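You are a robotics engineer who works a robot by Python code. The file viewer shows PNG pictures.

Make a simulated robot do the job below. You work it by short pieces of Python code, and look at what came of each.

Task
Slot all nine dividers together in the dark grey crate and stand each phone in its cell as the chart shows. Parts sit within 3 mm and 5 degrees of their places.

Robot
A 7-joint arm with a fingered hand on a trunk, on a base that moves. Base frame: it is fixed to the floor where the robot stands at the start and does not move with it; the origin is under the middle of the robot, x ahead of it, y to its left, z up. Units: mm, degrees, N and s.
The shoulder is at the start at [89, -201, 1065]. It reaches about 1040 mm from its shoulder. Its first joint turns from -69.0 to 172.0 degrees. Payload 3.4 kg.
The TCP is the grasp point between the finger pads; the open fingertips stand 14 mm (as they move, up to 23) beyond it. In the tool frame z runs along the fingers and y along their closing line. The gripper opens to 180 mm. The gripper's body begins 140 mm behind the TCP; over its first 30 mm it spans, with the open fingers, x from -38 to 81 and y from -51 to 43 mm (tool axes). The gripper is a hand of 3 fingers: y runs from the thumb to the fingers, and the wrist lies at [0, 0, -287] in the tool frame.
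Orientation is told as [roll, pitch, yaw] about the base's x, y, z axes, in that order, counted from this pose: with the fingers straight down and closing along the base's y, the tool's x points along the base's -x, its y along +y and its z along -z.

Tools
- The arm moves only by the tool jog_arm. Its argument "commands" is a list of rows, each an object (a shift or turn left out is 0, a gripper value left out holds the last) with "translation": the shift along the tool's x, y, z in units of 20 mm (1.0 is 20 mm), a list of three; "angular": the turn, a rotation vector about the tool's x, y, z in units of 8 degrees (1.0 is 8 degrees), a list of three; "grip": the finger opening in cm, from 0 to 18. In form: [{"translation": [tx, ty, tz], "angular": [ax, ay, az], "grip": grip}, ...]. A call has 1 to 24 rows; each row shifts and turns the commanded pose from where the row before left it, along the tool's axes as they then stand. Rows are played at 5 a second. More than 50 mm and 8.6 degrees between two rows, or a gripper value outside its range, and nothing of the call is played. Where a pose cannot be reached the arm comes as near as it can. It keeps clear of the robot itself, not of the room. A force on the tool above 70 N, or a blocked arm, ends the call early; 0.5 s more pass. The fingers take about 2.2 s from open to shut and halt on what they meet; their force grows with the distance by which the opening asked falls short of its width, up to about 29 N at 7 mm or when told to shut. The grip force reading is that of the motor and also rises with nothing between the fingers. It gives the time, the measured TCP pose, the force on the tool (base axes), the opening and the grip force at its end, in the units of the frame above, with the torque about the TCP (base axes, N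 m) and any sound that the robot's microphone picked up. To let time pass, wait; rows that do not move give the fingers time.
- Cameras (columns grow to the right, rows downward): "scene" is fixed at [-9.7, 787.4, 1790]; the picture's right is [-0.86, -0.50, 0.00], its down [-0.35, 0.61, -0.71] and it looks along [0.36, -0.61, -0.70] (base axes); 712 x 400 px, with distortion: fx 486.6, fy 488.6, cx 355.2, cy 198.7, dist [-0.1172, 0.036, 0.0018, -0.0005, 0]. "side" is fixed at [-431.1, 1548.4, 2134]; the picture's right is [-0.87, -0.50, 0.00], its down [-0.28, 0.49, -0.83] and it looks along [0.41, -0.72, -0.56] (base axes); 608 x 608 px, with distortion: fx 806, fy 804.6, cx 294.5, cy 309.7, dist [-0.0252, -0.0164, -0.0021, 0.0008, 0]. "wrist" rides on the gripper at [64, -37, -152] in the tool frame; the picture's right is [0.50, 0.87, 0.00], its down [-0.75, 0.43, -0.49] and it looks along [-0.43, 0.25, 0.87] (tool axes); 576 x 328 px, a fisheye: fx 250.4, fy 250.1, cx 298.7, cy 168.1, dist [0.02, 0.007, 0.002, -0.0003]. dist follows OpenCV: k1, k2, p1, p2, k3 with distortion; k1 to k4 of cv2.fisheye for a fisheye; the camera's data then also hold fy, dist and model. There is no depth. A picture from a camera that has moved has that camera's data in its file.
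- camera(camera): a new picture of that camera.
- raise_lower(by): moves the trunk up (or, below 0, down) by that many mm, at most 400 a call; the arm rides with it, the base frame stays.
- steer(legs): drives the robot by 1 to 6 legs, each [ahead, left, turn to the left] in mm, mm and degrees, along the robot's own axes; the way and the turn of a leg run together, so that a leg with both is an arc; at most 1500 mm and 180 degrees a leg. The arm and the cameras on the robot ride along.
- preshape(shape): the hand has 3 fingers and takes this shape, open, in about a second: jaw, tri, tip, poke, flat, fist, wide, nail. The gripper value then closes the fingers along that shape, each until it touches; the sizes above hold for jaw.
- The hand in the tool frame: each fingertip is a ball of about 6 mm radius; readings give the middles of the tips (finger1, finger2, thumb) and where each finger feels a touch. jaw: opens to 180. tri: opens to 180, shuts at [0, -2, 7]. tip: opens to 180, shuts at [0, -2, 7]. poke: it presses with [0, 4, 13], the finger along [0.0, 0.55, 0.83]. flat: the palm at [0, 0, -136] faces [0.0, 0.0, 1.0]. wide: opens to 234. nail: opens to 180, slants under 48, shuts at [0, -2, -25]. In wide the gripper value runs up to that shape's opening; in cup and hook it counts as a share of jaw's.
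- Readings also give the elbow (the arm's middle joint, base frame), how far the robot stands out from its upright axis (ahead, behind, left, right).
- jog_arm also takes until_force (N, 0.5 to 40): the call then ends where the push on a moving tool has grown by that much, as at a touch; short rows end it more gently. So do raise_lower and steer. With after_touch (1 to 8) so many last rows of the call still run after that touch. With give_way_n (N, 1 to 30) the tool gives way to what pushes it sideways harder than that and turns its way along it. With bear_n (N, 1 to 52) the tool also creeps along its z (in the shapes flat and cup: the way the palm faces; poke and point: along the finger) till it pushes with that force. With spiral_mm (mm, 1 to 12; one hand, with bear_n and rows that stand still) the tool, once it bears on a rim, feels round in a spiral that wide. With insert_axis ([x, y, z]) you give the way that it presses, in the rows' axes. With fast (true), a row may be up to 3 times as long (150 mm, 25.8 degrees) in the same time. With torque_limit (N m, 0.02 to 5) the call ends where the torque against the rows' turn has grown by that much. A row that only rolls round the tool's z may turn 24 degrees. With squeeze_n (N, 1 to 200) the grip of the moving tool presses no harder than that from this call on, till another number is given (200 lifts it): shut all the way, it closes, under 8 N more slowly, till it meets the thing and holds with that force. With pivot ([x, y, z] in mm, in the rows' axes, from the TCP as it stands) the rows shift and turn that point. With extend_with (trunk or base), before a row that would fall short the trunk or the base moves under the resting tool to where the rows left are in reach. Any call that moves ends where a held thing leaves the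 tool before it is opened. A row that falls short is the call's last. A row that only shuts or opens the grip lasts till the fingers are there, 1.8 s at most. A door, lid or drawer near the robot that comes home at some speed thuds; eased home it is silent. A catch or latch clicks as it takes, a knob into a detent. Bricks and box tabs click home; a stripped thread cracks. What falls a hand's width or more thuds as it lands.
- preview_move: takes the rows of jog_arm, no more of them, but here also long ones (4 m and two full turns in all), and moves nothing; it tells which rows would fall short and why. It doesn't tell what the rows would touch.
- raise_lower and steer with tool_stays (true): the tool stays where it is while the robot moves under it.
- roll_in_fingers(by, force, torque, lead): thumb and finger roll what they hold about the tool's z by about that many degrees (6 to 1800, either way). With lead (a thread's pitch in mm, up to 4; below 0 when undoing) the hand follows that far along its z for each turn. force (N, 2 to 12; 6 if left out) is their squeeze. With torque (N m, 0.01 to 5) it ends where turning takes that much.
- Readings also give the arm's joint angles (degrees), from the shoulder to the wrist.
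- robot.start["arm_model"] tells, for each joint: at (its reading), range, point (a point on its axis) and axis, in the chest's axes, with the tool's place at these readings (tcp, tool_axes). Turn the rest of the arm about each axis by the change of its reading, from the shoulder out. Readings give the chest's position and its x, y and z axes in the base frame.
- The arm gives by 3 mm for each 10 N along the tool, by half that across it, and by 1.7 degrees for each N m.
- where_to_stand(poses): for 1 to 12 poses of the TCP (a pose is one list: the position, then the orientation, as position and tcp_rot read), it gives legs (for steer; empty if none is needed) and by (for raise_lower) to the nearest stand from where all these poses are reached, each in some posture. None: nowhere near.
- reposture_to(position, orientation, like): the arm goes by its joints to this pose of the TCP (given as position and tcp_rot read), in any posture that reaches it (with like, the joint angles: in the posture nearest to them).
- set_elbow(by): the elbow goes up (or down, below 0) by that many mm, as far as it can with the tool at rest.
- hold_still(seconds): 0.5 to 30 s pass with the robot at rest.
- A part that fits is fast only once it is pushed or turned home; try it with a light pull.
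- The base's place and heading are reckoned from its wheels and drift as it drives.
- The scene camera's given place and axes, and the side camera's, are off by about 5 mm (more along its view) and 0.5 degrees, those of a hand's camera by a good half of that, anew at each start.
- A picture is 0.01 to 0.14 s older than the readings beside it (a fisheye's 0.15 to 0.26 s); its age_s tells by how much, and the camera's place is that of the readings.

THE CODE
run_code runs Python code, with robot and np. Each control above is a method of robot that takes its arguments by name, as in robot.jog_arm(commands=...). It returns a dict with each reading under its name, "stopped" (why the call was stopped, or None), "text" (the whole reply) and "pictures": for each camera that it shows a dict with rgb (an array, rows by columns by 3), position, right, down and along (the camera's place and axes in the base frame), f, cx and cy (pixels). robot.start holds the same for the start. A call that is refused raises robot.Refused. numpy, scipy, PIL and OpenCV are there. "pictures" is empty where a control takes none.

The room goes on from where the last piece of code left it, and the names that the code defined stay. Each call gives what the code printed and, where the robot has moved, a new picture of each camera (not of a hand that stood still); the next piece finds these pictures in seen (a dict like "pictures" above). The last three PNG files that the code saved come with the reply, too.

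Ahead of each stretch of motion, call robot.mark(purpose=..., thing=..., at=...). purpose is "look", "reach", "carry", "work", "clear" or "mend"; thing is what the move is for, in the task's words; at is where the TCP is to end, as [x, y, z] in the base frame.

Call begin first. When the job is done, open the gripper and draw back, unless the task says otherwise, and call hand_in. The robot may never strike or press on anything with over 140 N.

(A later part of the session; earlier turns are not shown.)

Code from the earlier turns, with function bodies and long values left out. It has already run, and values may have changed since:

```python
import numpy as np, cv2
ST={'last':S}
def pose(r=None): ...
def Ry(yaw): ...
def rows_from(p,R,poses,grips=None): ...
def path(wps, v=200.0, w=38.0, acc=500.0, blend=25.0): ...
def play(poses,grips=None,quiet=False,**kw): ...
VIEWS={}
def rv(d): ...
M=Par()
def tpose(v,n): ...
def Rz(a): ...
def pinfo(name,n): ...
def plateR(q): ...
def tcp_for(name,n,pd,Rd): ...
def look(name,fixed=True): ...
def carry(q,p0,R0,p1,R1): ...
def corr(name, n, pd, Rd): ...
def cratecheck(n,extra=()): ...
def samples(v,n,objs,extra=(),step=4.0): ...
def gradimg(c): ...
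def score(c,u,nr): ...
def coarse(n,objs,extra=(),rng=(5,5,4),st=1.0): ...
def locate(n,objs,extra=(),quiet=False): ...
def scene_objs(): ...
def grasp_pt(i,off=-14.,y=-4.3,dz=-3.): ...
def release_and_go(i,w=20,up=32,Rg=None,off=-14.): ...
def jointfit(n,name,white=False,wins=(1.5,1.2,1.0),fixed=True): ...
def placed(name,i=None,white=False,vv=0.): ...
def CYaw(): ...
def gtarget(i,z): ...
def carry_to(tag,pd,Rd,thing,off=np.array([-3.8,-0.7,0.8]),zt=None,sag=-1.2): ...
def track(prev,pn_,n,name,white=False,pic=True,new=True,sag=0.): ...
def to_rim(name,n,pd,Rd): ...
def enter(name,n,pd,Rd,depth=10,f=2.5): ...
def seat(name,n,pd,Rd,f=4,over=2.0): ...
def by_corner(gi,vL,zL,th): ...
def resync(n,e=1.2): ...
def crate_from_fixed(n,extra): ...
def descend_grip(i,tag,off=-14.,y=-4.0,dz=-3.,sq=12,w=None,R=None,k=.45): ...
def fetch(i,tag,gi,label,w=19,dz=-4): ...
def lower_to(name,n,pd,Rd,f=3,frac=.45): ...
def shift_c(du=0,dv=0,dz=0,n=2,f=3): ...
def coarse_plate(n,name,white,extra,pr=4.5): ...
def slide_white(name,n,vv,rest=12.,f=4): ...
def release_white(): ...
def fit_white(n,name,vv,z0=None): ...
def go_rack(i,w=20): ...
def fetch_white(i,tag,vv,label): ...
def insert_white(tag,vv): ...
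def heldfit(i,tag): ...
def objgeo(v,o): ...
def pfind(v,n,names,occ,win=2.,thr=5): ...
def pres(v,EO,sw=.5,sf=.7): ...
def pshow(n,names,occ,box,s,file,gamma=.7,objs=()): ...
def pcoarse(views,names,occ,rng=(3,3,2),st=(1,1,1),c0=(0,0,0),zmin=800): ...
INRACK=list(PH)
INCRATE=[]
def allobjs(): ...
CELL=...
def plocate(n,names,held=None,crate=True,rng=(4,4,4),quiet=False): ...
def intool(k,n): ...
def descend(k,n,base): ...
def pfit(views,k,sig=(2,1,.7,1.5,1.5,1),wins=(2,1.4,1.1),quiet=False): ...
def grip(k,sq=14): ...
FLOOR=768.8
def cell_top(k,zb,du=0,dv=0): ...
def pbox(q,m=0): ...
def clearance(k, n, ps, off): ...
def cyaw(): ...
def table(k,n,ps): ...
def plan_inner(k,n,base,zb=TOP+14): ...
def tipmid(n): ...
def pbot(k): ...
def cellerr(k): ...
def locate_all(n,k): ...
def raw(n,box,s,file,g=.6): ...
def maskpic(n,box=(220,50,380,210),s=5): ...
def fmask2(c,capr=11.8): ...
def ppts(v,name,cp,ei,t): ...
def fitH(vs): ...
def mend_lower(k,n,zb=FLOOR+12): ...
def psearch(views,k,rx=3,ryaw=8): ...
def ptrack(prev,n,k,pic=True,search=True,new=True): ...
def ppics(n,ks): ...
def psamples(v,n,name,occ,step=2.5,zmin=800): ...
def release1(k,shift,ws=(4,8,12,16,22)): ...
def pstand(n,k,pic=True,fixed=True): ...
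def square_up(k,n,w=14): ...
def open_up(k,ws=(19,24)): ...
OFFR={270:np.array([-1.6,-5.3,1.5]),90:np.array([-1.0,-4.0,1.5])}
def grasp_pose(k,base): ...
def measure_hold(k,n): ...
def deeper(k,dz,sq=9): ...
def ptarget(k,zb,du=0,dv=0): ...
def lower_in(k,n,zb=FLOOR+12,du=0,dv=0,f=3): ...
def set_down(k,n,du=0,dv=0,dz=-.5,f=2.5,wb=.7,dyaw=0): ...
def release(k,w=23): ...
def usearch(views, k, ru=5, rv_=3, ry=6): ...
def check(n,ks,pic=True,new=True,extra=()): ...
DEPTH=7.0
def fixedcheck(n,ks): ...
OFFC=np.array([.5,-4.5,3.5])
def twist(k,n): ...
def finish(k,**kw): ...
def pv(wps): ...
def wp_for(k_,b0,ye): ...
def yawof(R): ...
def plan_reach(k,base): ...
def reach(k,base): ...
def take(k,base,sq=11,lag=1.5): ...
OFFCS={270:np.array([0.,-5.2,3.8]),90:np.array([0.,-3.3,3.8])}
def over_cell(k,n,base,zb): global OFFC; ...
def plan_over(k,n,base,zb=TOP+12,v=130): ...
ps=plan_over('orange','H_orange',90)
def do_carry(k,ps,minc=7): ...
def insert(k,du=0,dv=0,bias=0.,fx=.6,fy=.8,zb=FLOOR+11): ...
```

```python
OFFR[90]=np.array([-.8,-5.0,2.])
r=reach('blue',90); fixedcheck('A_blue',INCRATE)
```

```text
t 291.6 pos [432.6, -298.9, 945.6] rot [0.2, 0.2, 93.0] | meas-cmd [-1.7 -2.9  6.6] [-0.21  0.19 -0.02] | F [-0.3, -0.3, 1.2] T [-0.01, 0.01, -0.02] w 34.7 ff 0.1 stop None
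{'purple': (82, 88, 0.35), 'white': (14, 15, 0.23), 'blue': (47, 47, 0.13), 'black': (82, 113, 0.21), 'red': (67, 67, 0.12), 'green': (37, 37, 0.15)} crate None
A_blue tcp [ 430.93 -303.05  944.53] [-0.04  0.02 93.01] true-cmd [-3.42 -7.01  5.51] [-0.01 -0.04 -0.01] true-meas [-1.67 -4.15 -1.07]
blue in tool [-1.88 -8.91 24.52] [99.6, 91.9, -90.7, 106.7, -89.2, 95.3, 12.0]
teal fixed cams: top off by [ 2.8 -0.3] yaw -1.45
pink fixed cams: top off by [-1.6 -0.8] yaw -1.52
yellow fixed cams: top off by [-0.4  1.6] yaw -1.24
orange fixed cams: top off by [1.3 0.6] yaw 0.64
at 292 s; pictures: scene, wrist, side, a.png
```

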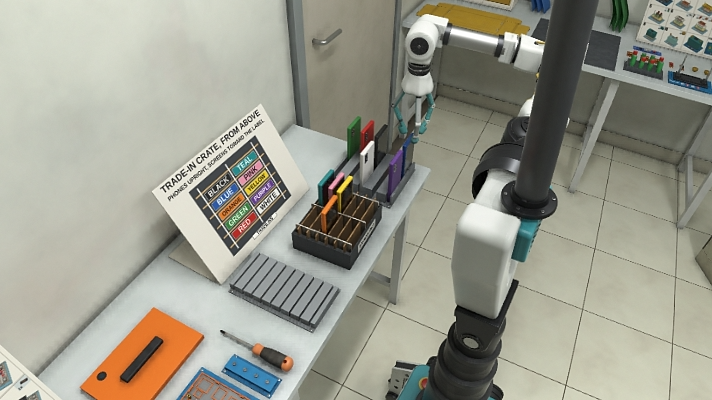

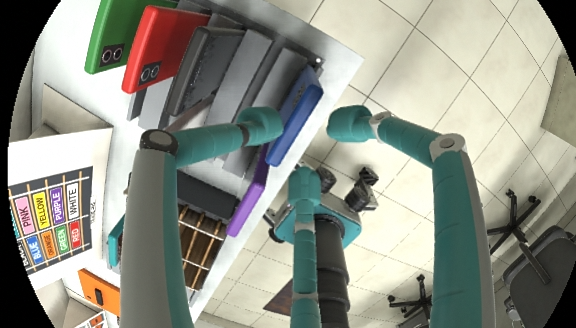

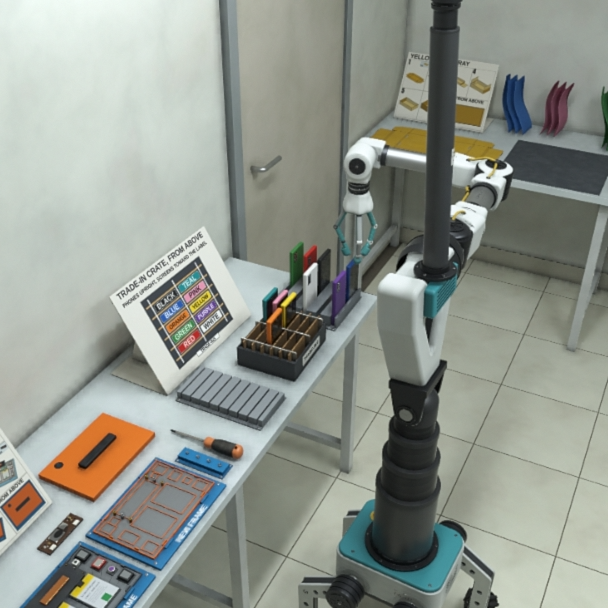

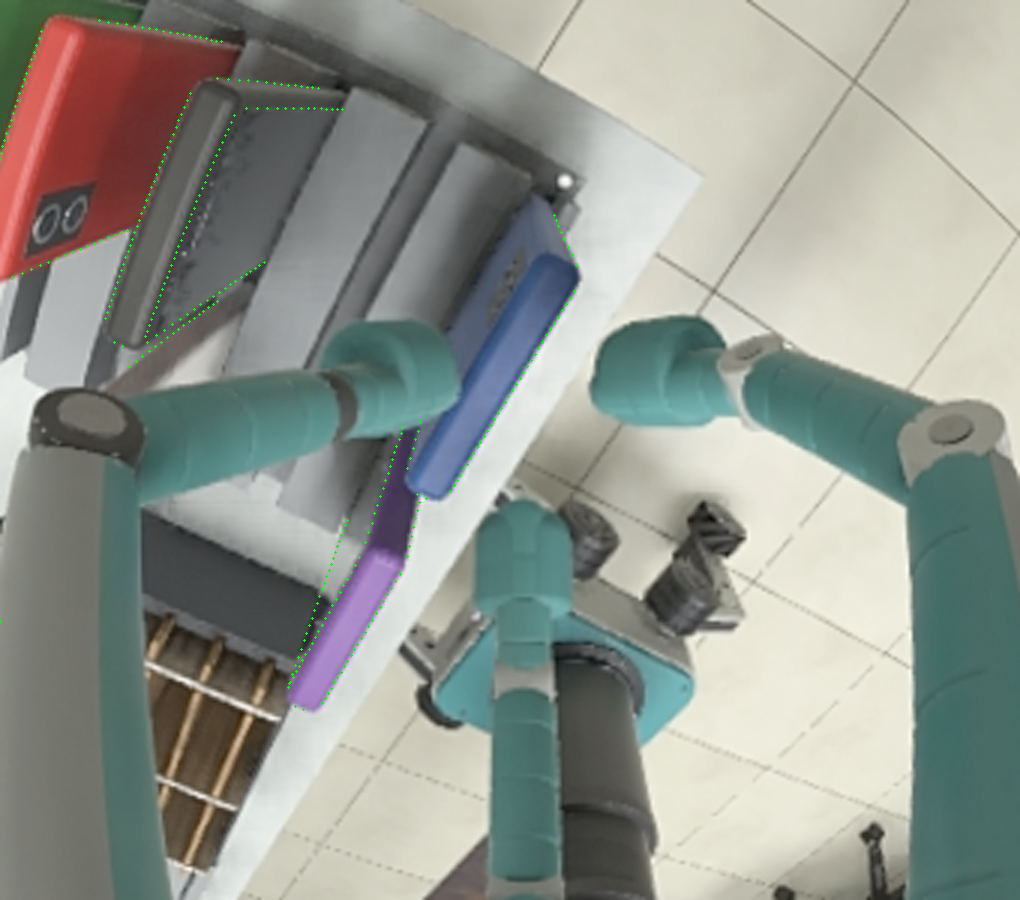

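```python
YG=7.0
r=take('blue',90,lag=2.6)
```

```text
t 293.3 pos [436.4, -297.5, 921.8] rot [0.2, 0.2, 92.9] | meas-cmd [ 0.2 -3.4  4.7] [-0.21  0.19 -0.12] | F [-1.0, -0.6, 0.3] T [-0.01, -0.02, 0.01] w 34.7 ff 0.1 stop None
t 295.2 pos [436.2, -297.3, 921.8] rot [0.2, 0.2, 93.0] | meas-cmd [ 0.  -3.2  4.7] [-0.21  0.19 -0.02] | F [0.0, 0.1, 0.2] T [0.0, 0.03, 0.03] w 14.8 ff 10.8 stop None
[[14.5, 8.1, 7.7], [-5.7, 6.4, 7.9], [-0.3, -15.6, 6.7]] [None, [-5.7, 1.4, 8.6], [0.0, -11.7, 6.6]]
{'purple': (89, 96, 0.35), 'white': (29, 29, 0.31), 'black': (89, 129, 0.33), 'red': (65, 65, 0.14), 'green': (39, 39, 0.19)} crate None
H_blue tcp [ 434.5  -300.14  921.85] [ 0.13 -0.11 93.06] true-cmd [-1.67 -6.07  4.74] [0.11 0.14 0.04] true-meas [-1.7  -2.84  0.05]
top search [ 1. -1.  0.  0.  0.  0.]
blue [ 440.58 -301.41  920.11    2.82    0.23    0.09] sd [0.11 0.24 0.33 0.18 0.28 0.29] {'H_blue': (49, 50, 0.13), 'scH_blue': (30, 33, 0.18), 'sdH_blue': (30, 39, 0.18)}
in tool [ 1.59 -6.01  1.73]
at 295 s; pictures: scene, wrist, side, a.png
```

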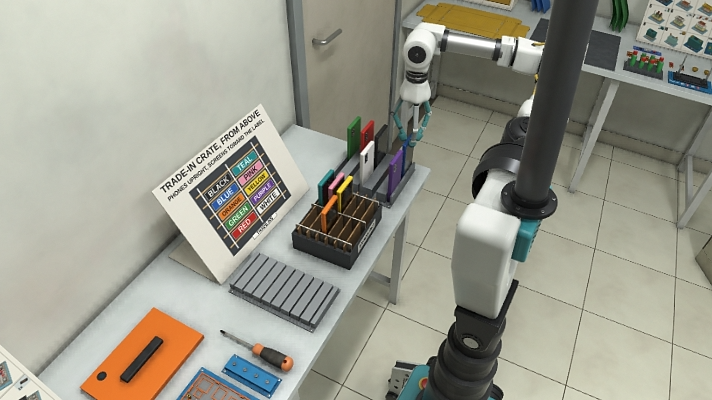

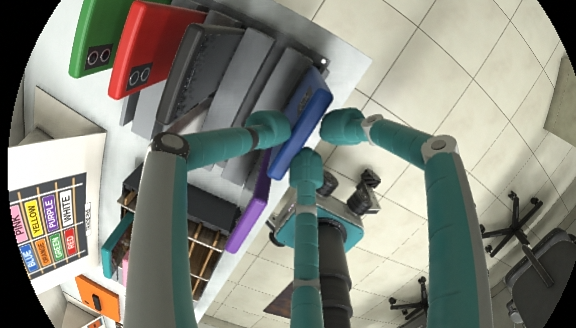

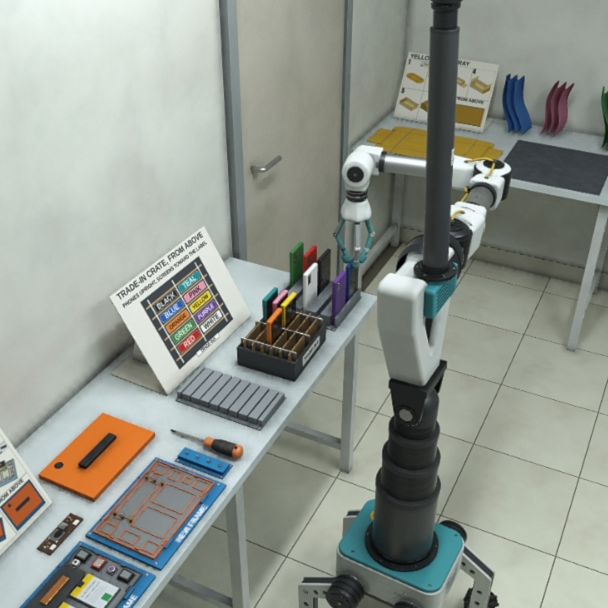

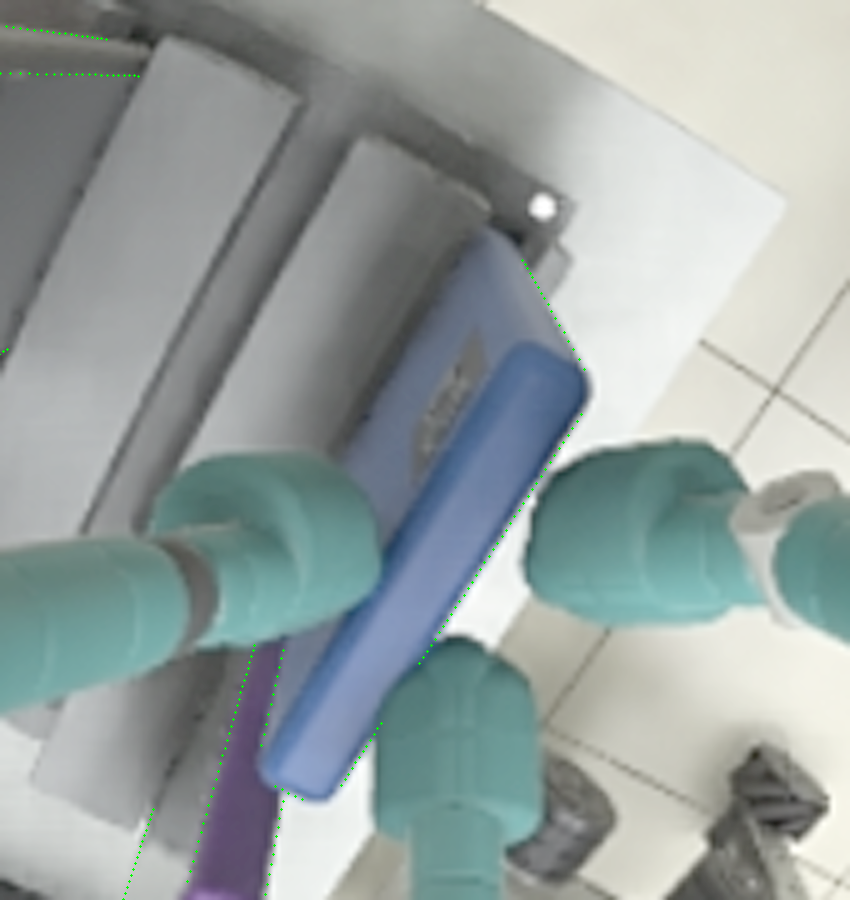

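```python
p_=ST['p']-[0,0,1.5]; r=play([(p_,ST['R'])]*4,[0]*4,squeeze_n=12); print(r['fingertips'],r.get('touch')); measure_hold('blue','H_blue')
```

```text
t 296.2 pos [434.9, -297.1, 920.3] rot [0.2, 0.2, 92.9] | meas-cmd [-1.3 -3.   4.7] [-0.21  0.19 -0.12] | F [1.2, 1.3, 1.0] T [-0.02, 0.0, -0.02] w 14.3 ff 11.4 stop None
[[6.7, 6.0, 5.3], [-2.2, 4.5, 5.6], [-0.6, -14.5, 7.4]] [[5.7, 3.6, 4.9], [-1.0, 2.3, 5.8], [0.1, -12.3, 7.2]]
{'purple': (87, 96, 0.31), 'white': (38, 38, 0.36), 'black': (84, 129, 0.33), 'red': (68, 68, 0.15), 'green': (38, 38, 0.18)} crate None
H_blue tcp [ 434.28 -300.84  921.03] [ 0.12 -0.   92.95] true-cmd [-1.89 -6.76  5.43] [-0.    0.12 -0.07] true-meas [-0.62 -3.74  0.73]
top search [-1.4 -1.   0.   1.   0.   0. ]
blue [ 439.33 -302.86  920.2     3.82    0.34   -0.4 ] sd [0.13 0.23 0.32 0.19 0.27 0.28] {'H_blue': (30, 32, 0.1), 'scH_blue': (31, 36, 0.14), 'sdH_blue': (38, 39, 0.13)}
in tool [ 2.28 -4.93  0.82]
at 296 s; pictures: scene, wrist, side, a.png
```

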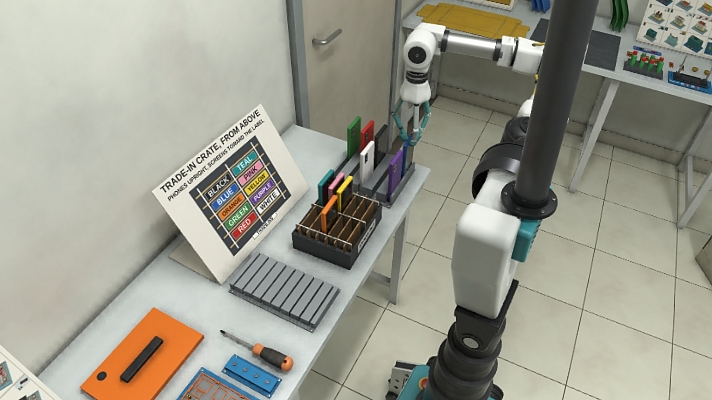

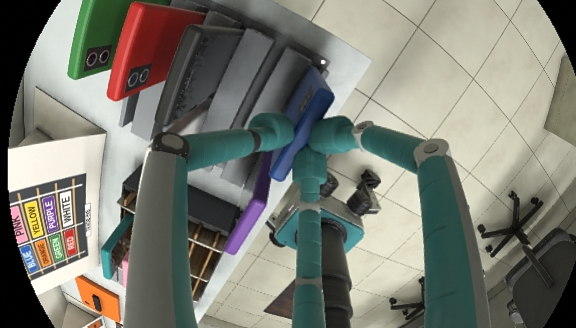

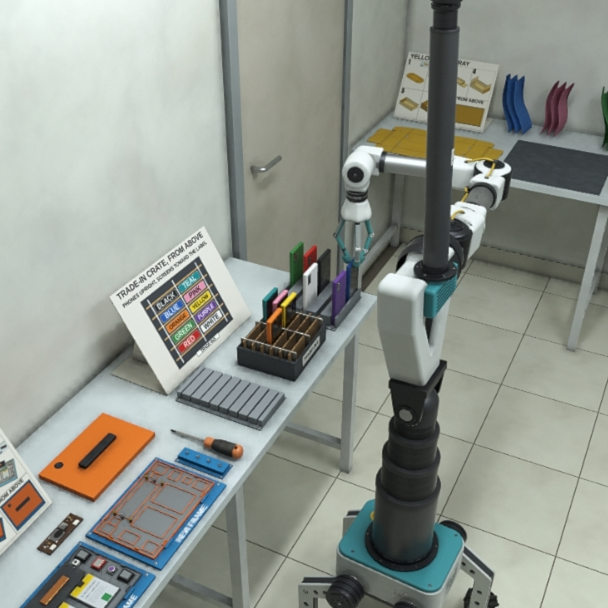

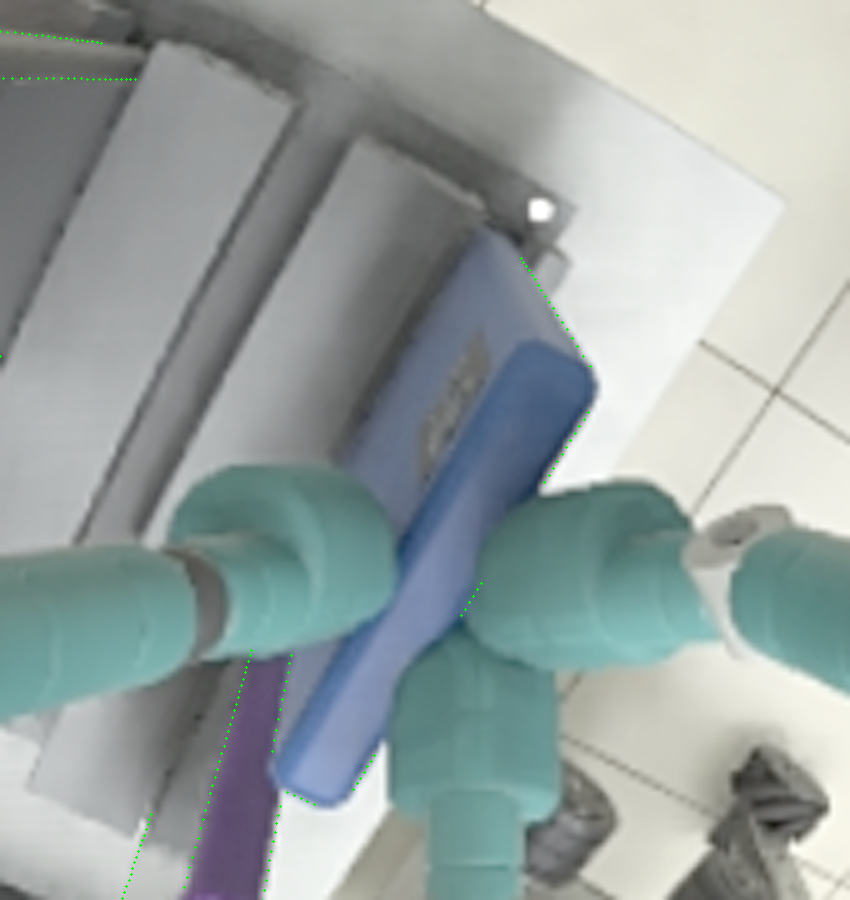

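```python
OFFCS[90]=np.array([-.2,-4.4,4.3])
ps=plan_over('blue','H_blue',90,v=150); r=do_carry('blue',ps)
```

```text
rows 25 clearance [ 8.9 11.2]
t 296.9 pos [435.2, -296.4, 922.1] rot [0.3, 0.2, 92.9] | meas-cmd [-1.  -2.3  3.2] [-0.22  0.29 -0.12] | F [0.2, 0.2, -2.2] T [0.0, -0.02, -0.05] w 14.3 ff 11.2 stop None
t 302.2 pos [513.1, 60.5, 1013.3] rot [0.2, 0.0, 93.1] | meas-cmd [-3.1 -0.9  2.7] [-0.01  0.2  -0.24] | F [-0.3, 0.0, -1.1] T [0.0, -0.02, 0.01] w 14.8 ff 12.0 stop None
[[8.9, 4.0, 5.0], [-0.7, 3.6, 5.9], [-0.1, -15.6, 7.0]] [[7.0, 0.6, 5.1], [-1.0, 1.1, 6.9], [-0.3, -13.0, 7.0]] [103.8, 42.4, -88.7, 104.4, -80.7, 96.2, 59.5]
C_blue edges 809 0.16 rack None tcp [ 515.3    56.76 1014.16] [ 0.43 -0.39 93.21] true-cmd [-0.9  -4.59  3.55] crate [498.49  10.05   4.62]
top search [0. 1. 0. 5. 0. 0.]
blue [ 521.84   53.94 1013.5     8.76    2.47    0.63] sd [0.15 0.27 0.46 0.15 0.19 0.07] {'C_blue': (53, 56, 0.11), 'scC_blue': (64, 77, 0.23), 'sdC_blue': (63, 81, 0.25)}
change in hand [ 0.48 -0.89  0.23  4.68  1.74  0.72] in tool [ 3.19 -6.38  0.58] | cell error bottom, top, yaw [ -2.59   5.63 859.66] [  -0.43   -0.88 1013.5 ] 4.14
at 302 s; pictures: scene, wrist, side, a.png, b.png
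```

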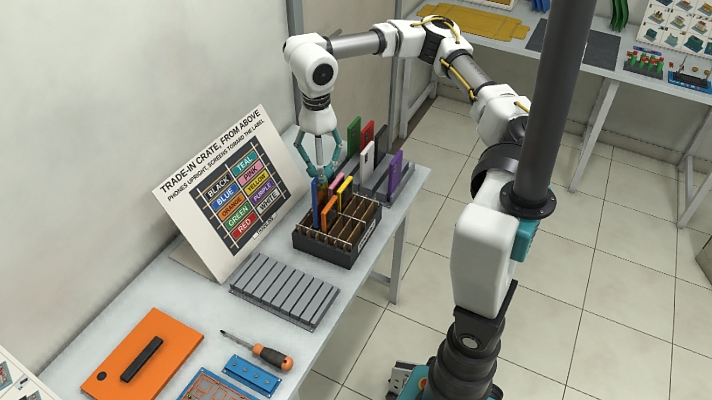

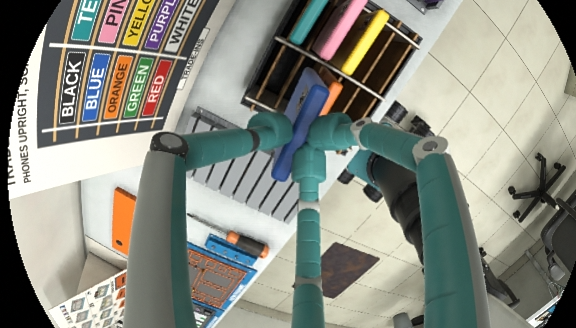

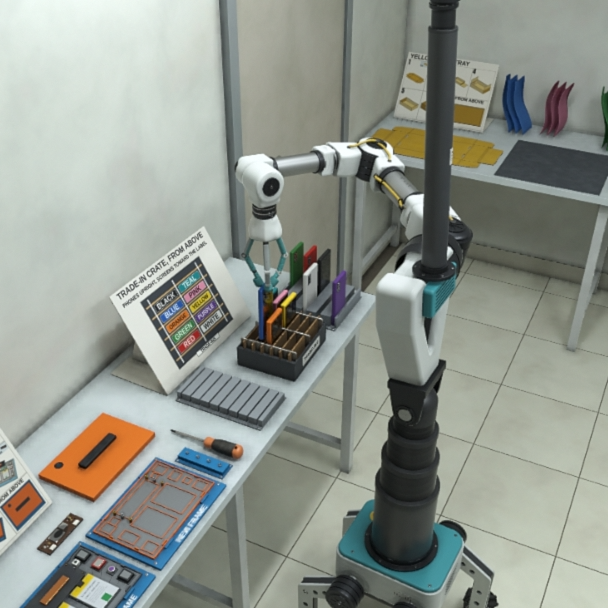

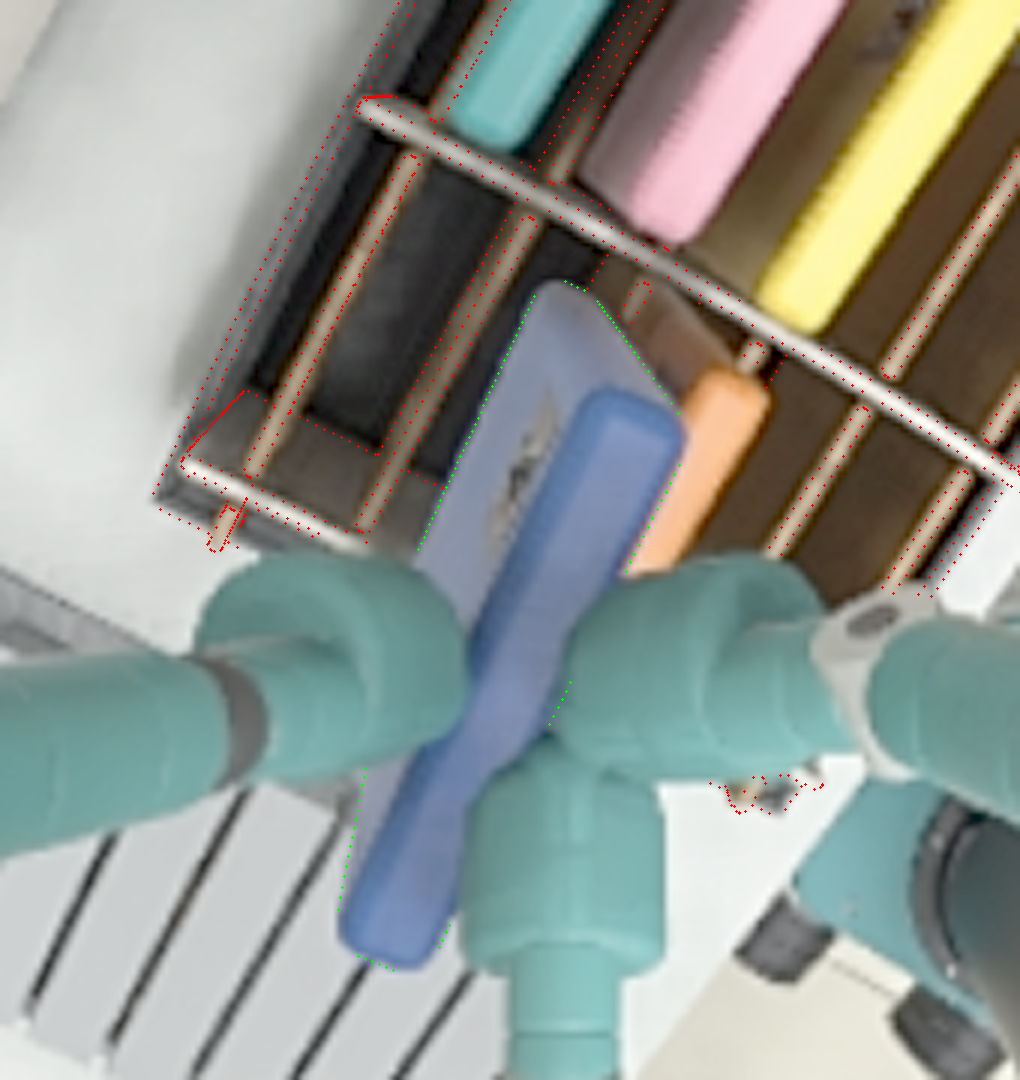

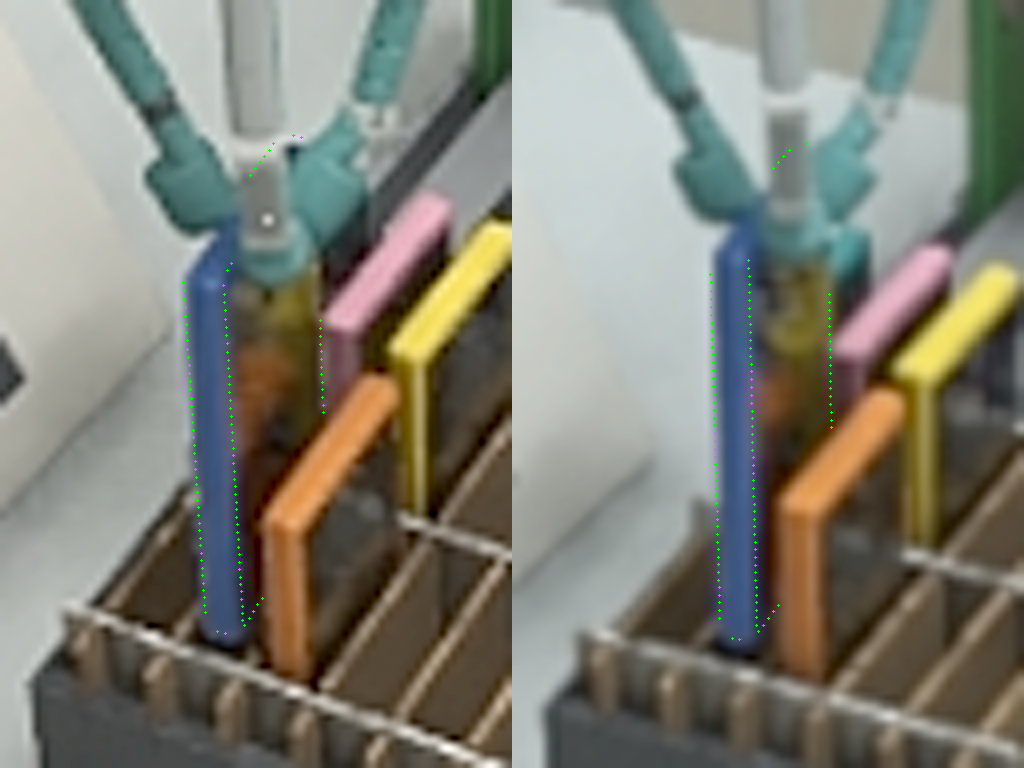

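```python
r=insert('blue',du=-.5,dv=-.6,fx=.7)
```

```text
t 306.3 pos [514.0, 56.7, 934.3] rot [-0.5, 1.8, 92.8] | meas-cmd [-2.8 -3.1  3.6] [-0.13  0.16  0.28] | F [0.0, 0.8, -2.0] T [0.01, 0.03, 0.0] w 14.5 ff 12.1 stop None
[[9.2, 2.9, 5.0], [-0.7, 3.6, 5.9], [-0.1, -15.6, 7.0]]
E_blue edges 791 0.15 rack None tcp [516.02  54.57 935.16] [-0.34  1.46 92.74] true-cmd [-0.73 -5.23  4.43] crate [498.48   9.96   4.56]
blue [522.64  51.65 934.2    9.24   1.22  -0.21] sd [0.15 0.28 0.48 0.18 0.24 0.09] {'E_blue': (44, 45, 0.2), 'scE_blue': (16, 37, 0.3), 'sdE_blue': (23, 38, 0.31)}
change in hand [-0.13 -0.03 -0.49  0.95  0.66 -0.24] in tool [ 3.21 -6.46  1.07] | cell error bottom, top, yaw [  0.46   0.21 780.24] [  0.16  -3.11 934.2 ] 4.69
at 306 s; pictures: scene, wrist, side, a.png, b.png
```

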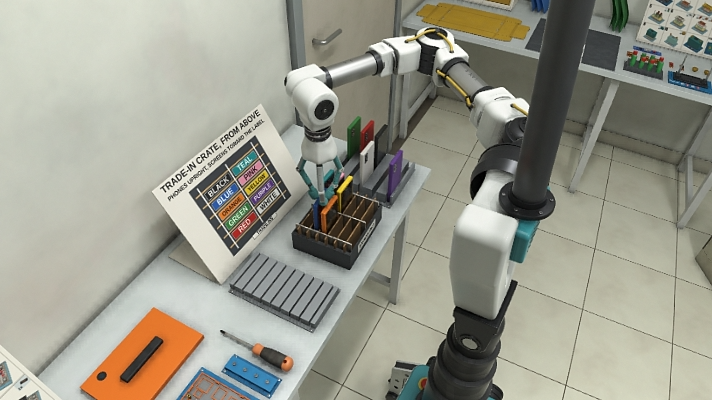

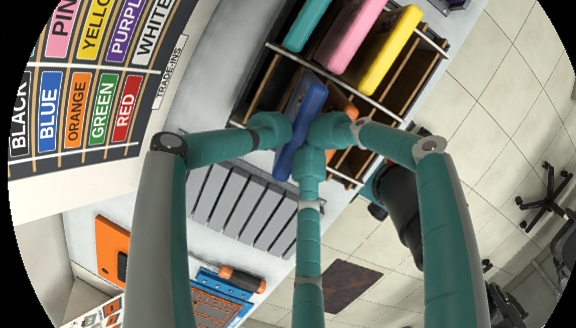

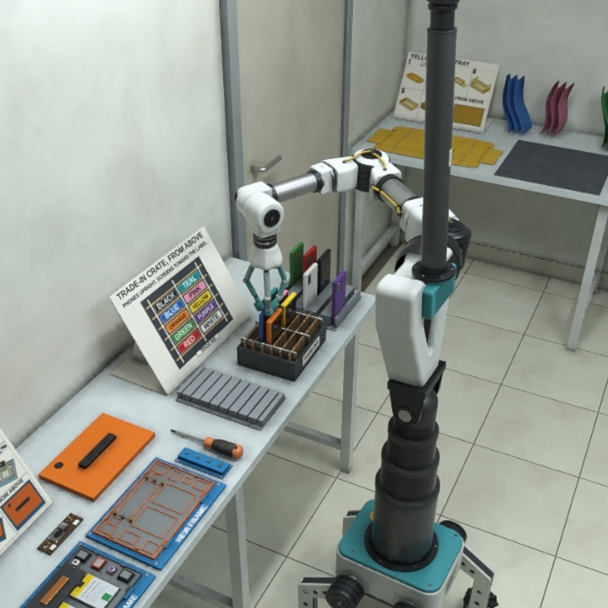

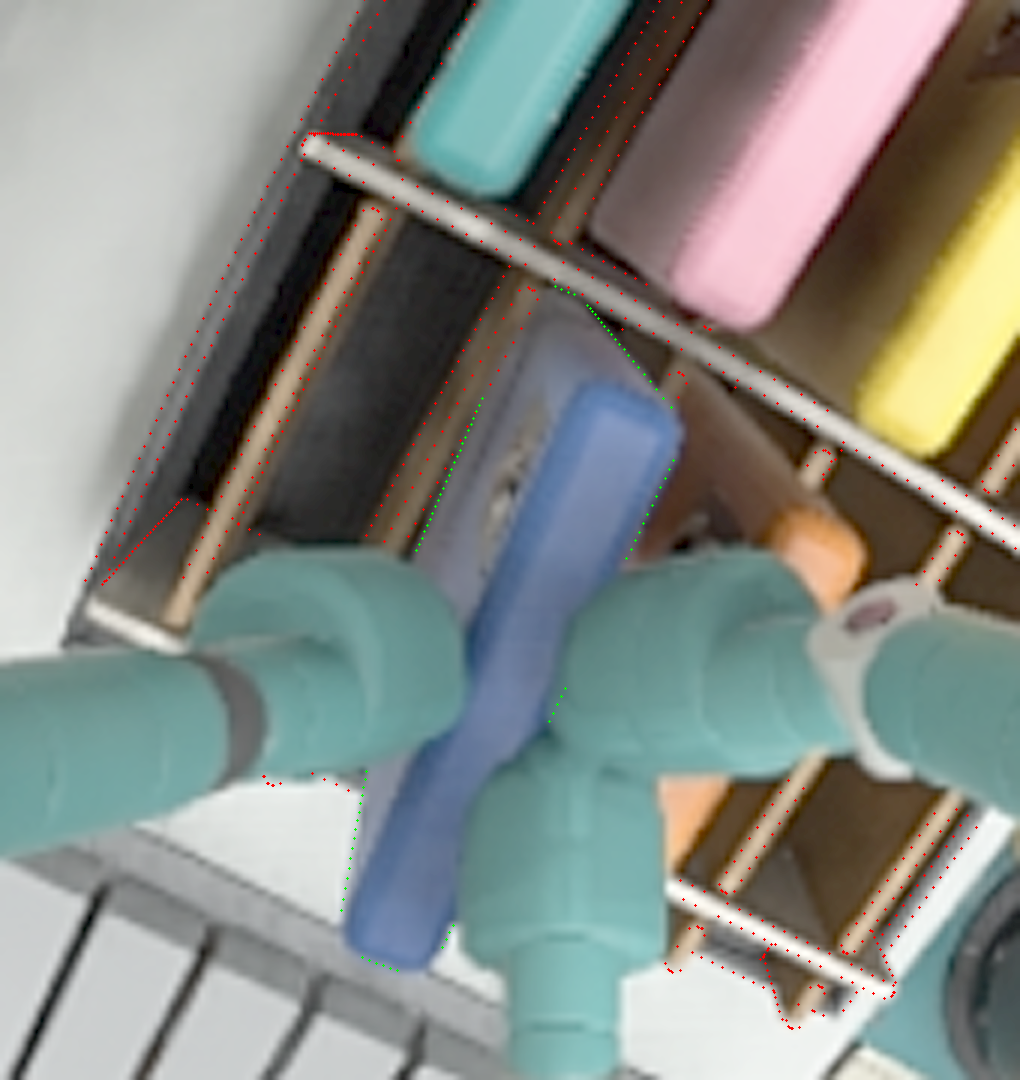

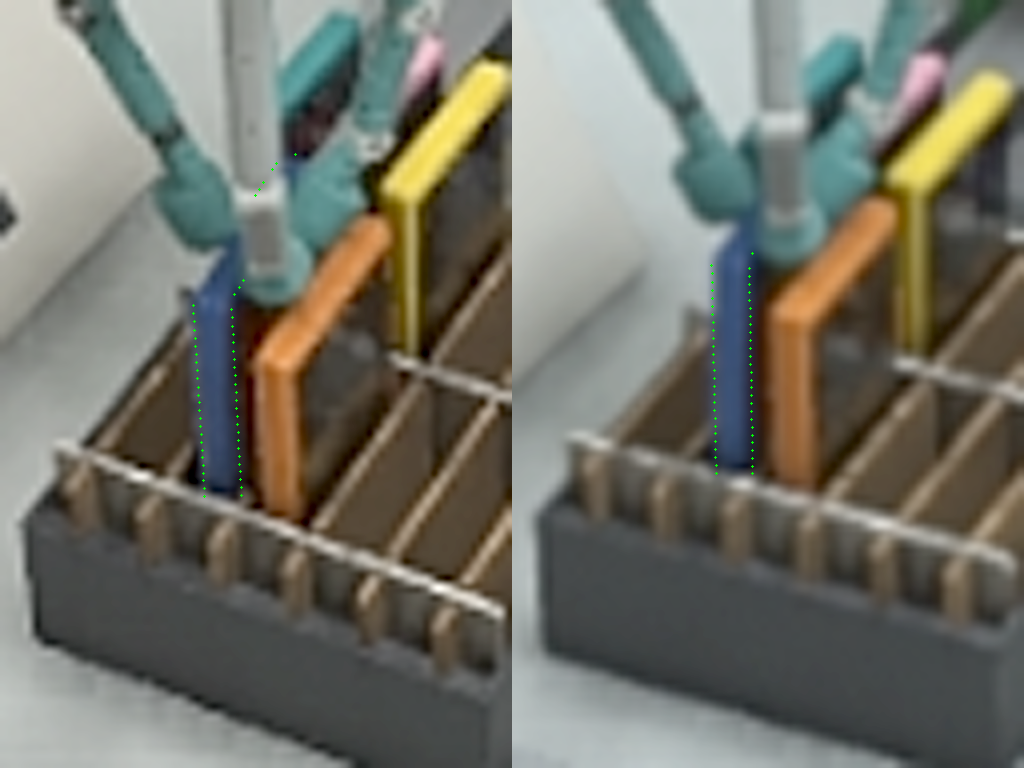

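```python
def finish(k,lim=3.2,**kw):
    r=set_down(k,'E_'+k,**kw); b,t,y=cellerr(k)
    if b[2]>FLOOR+1.5 or np.abs(b[:2]).max()>lim: print('not released'); return False
    release(k); check('R_'+k,[x for x in INCRATE if CELL[x][1]==CELL[k][1]][-3:]); return True
finish('blue',du=-1.0,dv=0,dz=.5,wb=1.)
```

```text
shift [-1.5 -0.2] down 10.9
t 308.7 pos [512.8, 56.7, 924.1] rot [-0.5, 1.8, 92.8] | meas-cmd [-2.5 -2.8  4.3] [-0.13  0.16  0.28] | F [0.3, 0.6, -2.1] T [0.02, 0.02, 0.03] w 14.6 ff 11.9 stop stopped in row 10: the force on the tool changed by as much as was asked; the commanded pose now lies on the row's line, as far along as the tool got
F_blue edges 786 0.14 rack None tcp [514.22  53.94 923.23] [-0.41  1.43 92.72] true-cmd [-1.09 -5.54  3.44] crate [498.49   9.98   4.56]
blue [520.75  51.03 921.95   9.21   1.81  -0.32] sd [0.15 0.26 0.47 0.17 0.21 0.08] {'F_blue': (51, 51, 0.16), 'scF_blue': (13, 31, 0.24), 'sdF_blue': (22, 33, 0.25)}
change in hand [-0.08  0.01 -0.33 -0.02  0.57 -0.04] in tool [ 3.18 -6.37  1.4 ] | cell error bottom, top, yaw [ -1.31   1.31 768.03] [ -1.77  -3.6  921.95] 4.64
t 311.7 pos [513.0, 55.5, 948.0] rot [-0.5, 1.8, 92.8] | meas-cmd [-2.3 -4.   1.8] [-0.13  0.16  0.28] | F [-0.1, 0.7, 0.5] T [0.0, -0.02, -0.01] w 23.0 ff 0.1 stop None
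[[15.1, 7.9, 7.1], [-15.0, 9.3, 7.9], [-0.1, -18.5, 7.1]] None
R_blue edges 803 0.17 rack None tcp [514.5   54.1  947.63] [-0.43  1.45 92.75] true-cmd [-0.81 -5.37  1.4 ] crate [498.51   9.85   4.55]
orange middle off by [1.7 0.3] yaw 0.98 top z 922.83 sd [0.19 0.19 0.37]
blue middle off by [-0.1  0.3] yaw 2.67 top z 922.46 sd [0.1  0.2  0.17]
at 312 s; pictures: scene, wrist, side, a.png, b.png
```

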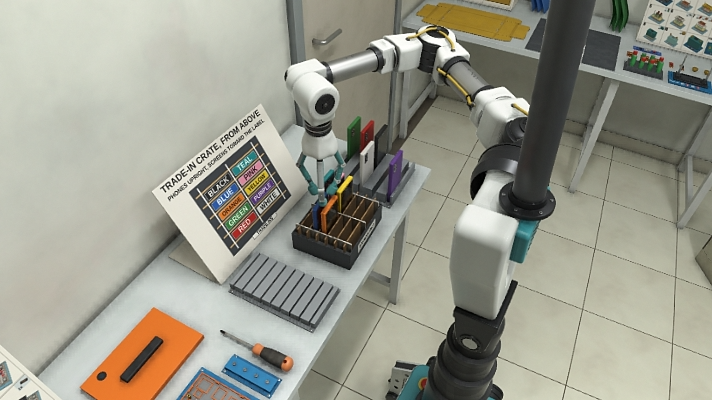

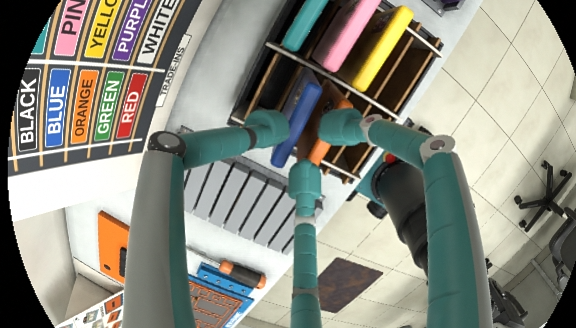

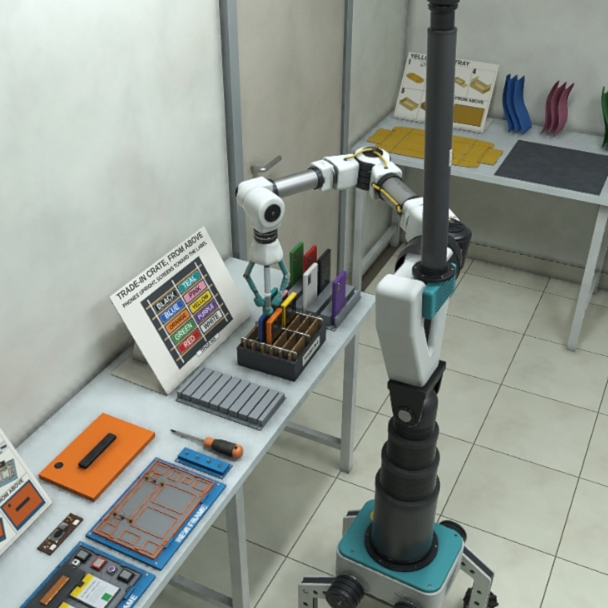

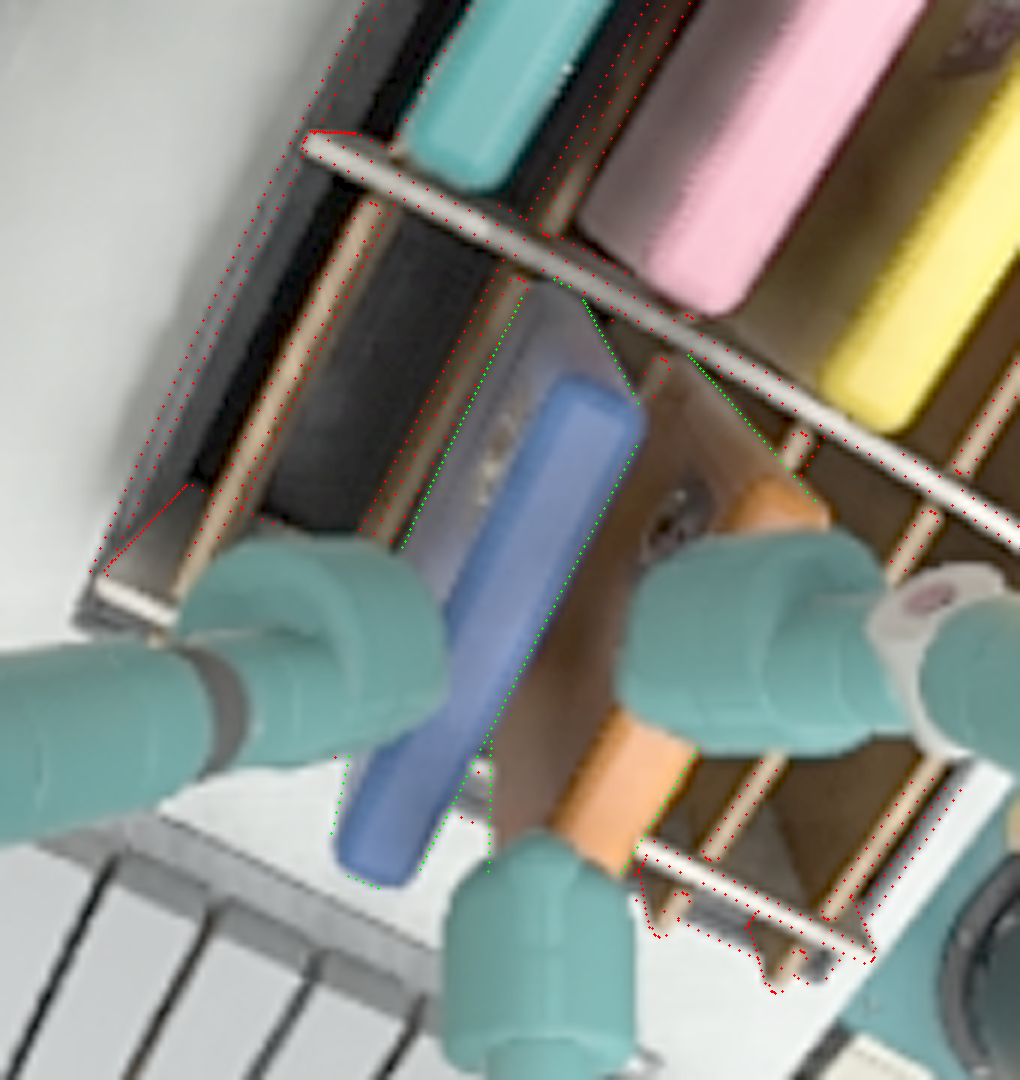

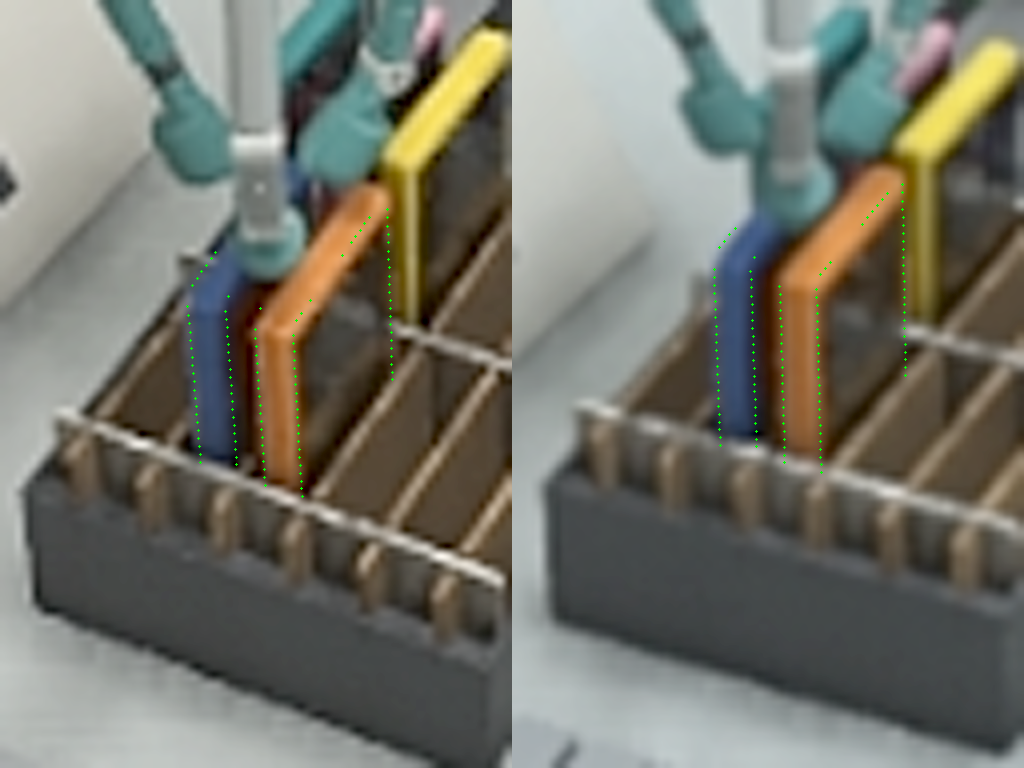

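```python
XG=-.7
def grasp_pose(k,base):
    q=M.v[k]; R=Ry(q[3]+base); return q[:3]+R[:,1]*YG-R[:,0]*XG+[0,0,7-DEPTH],R
def take(k,base,sq=12,lag=1.5):
    n='A_'+k; p,R=tpose(M.v,n); c=VIEWS[n]; pg,Rg=grasp_pose(k,base); pn=pg+(c['cp']-p); pn[2]+=lag; Rn=ST['R']
    d=(pn-ST['p'])@Rn; d[:2]=np.where(np.abs(d[:2])<.9,0,np.sign(d[:2])*np.maximum(np.abs(d[:2])-.6,0)); pn=ST['p']+Rn@d
    mid=pn.copy(); mid[2]=ST['p'][2]-7
    robot.mark(purpose='reach',thing=k+' phone',at=pg.round(1).tolist())
    ps=path([(mid,Rn),(pn,Rn)],v=25,acc=100,blend=2); r=play(ps,until_force=3)
    if r['stopped']: return r
    r=play([(pn,Rn)]*3,[0]*3,squeeze_n=sq)
    for i in range(3):
        t=np.array(r['fingertips'])
        if t[0,0]-t[1,0]<13 and (t[0,1]+t[1,1])/2-t[2,1]<22.3: break
        r=play([(pn,Rn)]*2,[0]*2,quiet=True)
    print(r['fingertips'],r.get('touch')); measure_hold(k,'H_'+k); return r
OFFR[90]=np.array([-1.5,-6.3,2.])
r=reach('black',90); fixedcheck('A_black',INCRATE)
```

```text
t 315.5 pos [524.1, -293.1, 942.4] rot [0.2, 0.2, 92.8] | meas-cmd [-2.8 -2.3  3.4] [-0.21  0.19  0.07] | F [0.4, 1.0, -0.2] T [0.03, -0.01, 0.01] w 33.2 ff 0.1 stop None
{'purple': (62, 72, 0.15), 'white': (82, 87, 0.26), 'black': (47, 47, 0.1), 'red': (33, 33, 0.27), 'green': (67, 68, 0.1)} crate None
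A_black tcp [ 524.31 -297.06  942.58] [ 0.27  0.4  92.9 ] true-cmd [-2.54 -6.23  3.57] [-0.41  0.25  0.18] true-meas [ 0.21 -3.96  0.18]
black in tool [-0.71 -8.15 22.52] [100.4, 78.8, -93.2, 92.0, -89.1, 93.5, 10.6]
teal fixed cams: top off by [ 2.7 -0.2] yaw -1.31
pink fixed cams: top off by [-1.8 -0.8] yaw -1.32
yellow fixed cams: top off by [-0.5  1.7] yaw -1.3
orange fixed cams: top off by [1.4 0.7] yaw 0.81
blue fixed cams: top off by [-0.   0.4] yaw 2.53
at 315 s; pictures: scene, wrist, side, a.png
```

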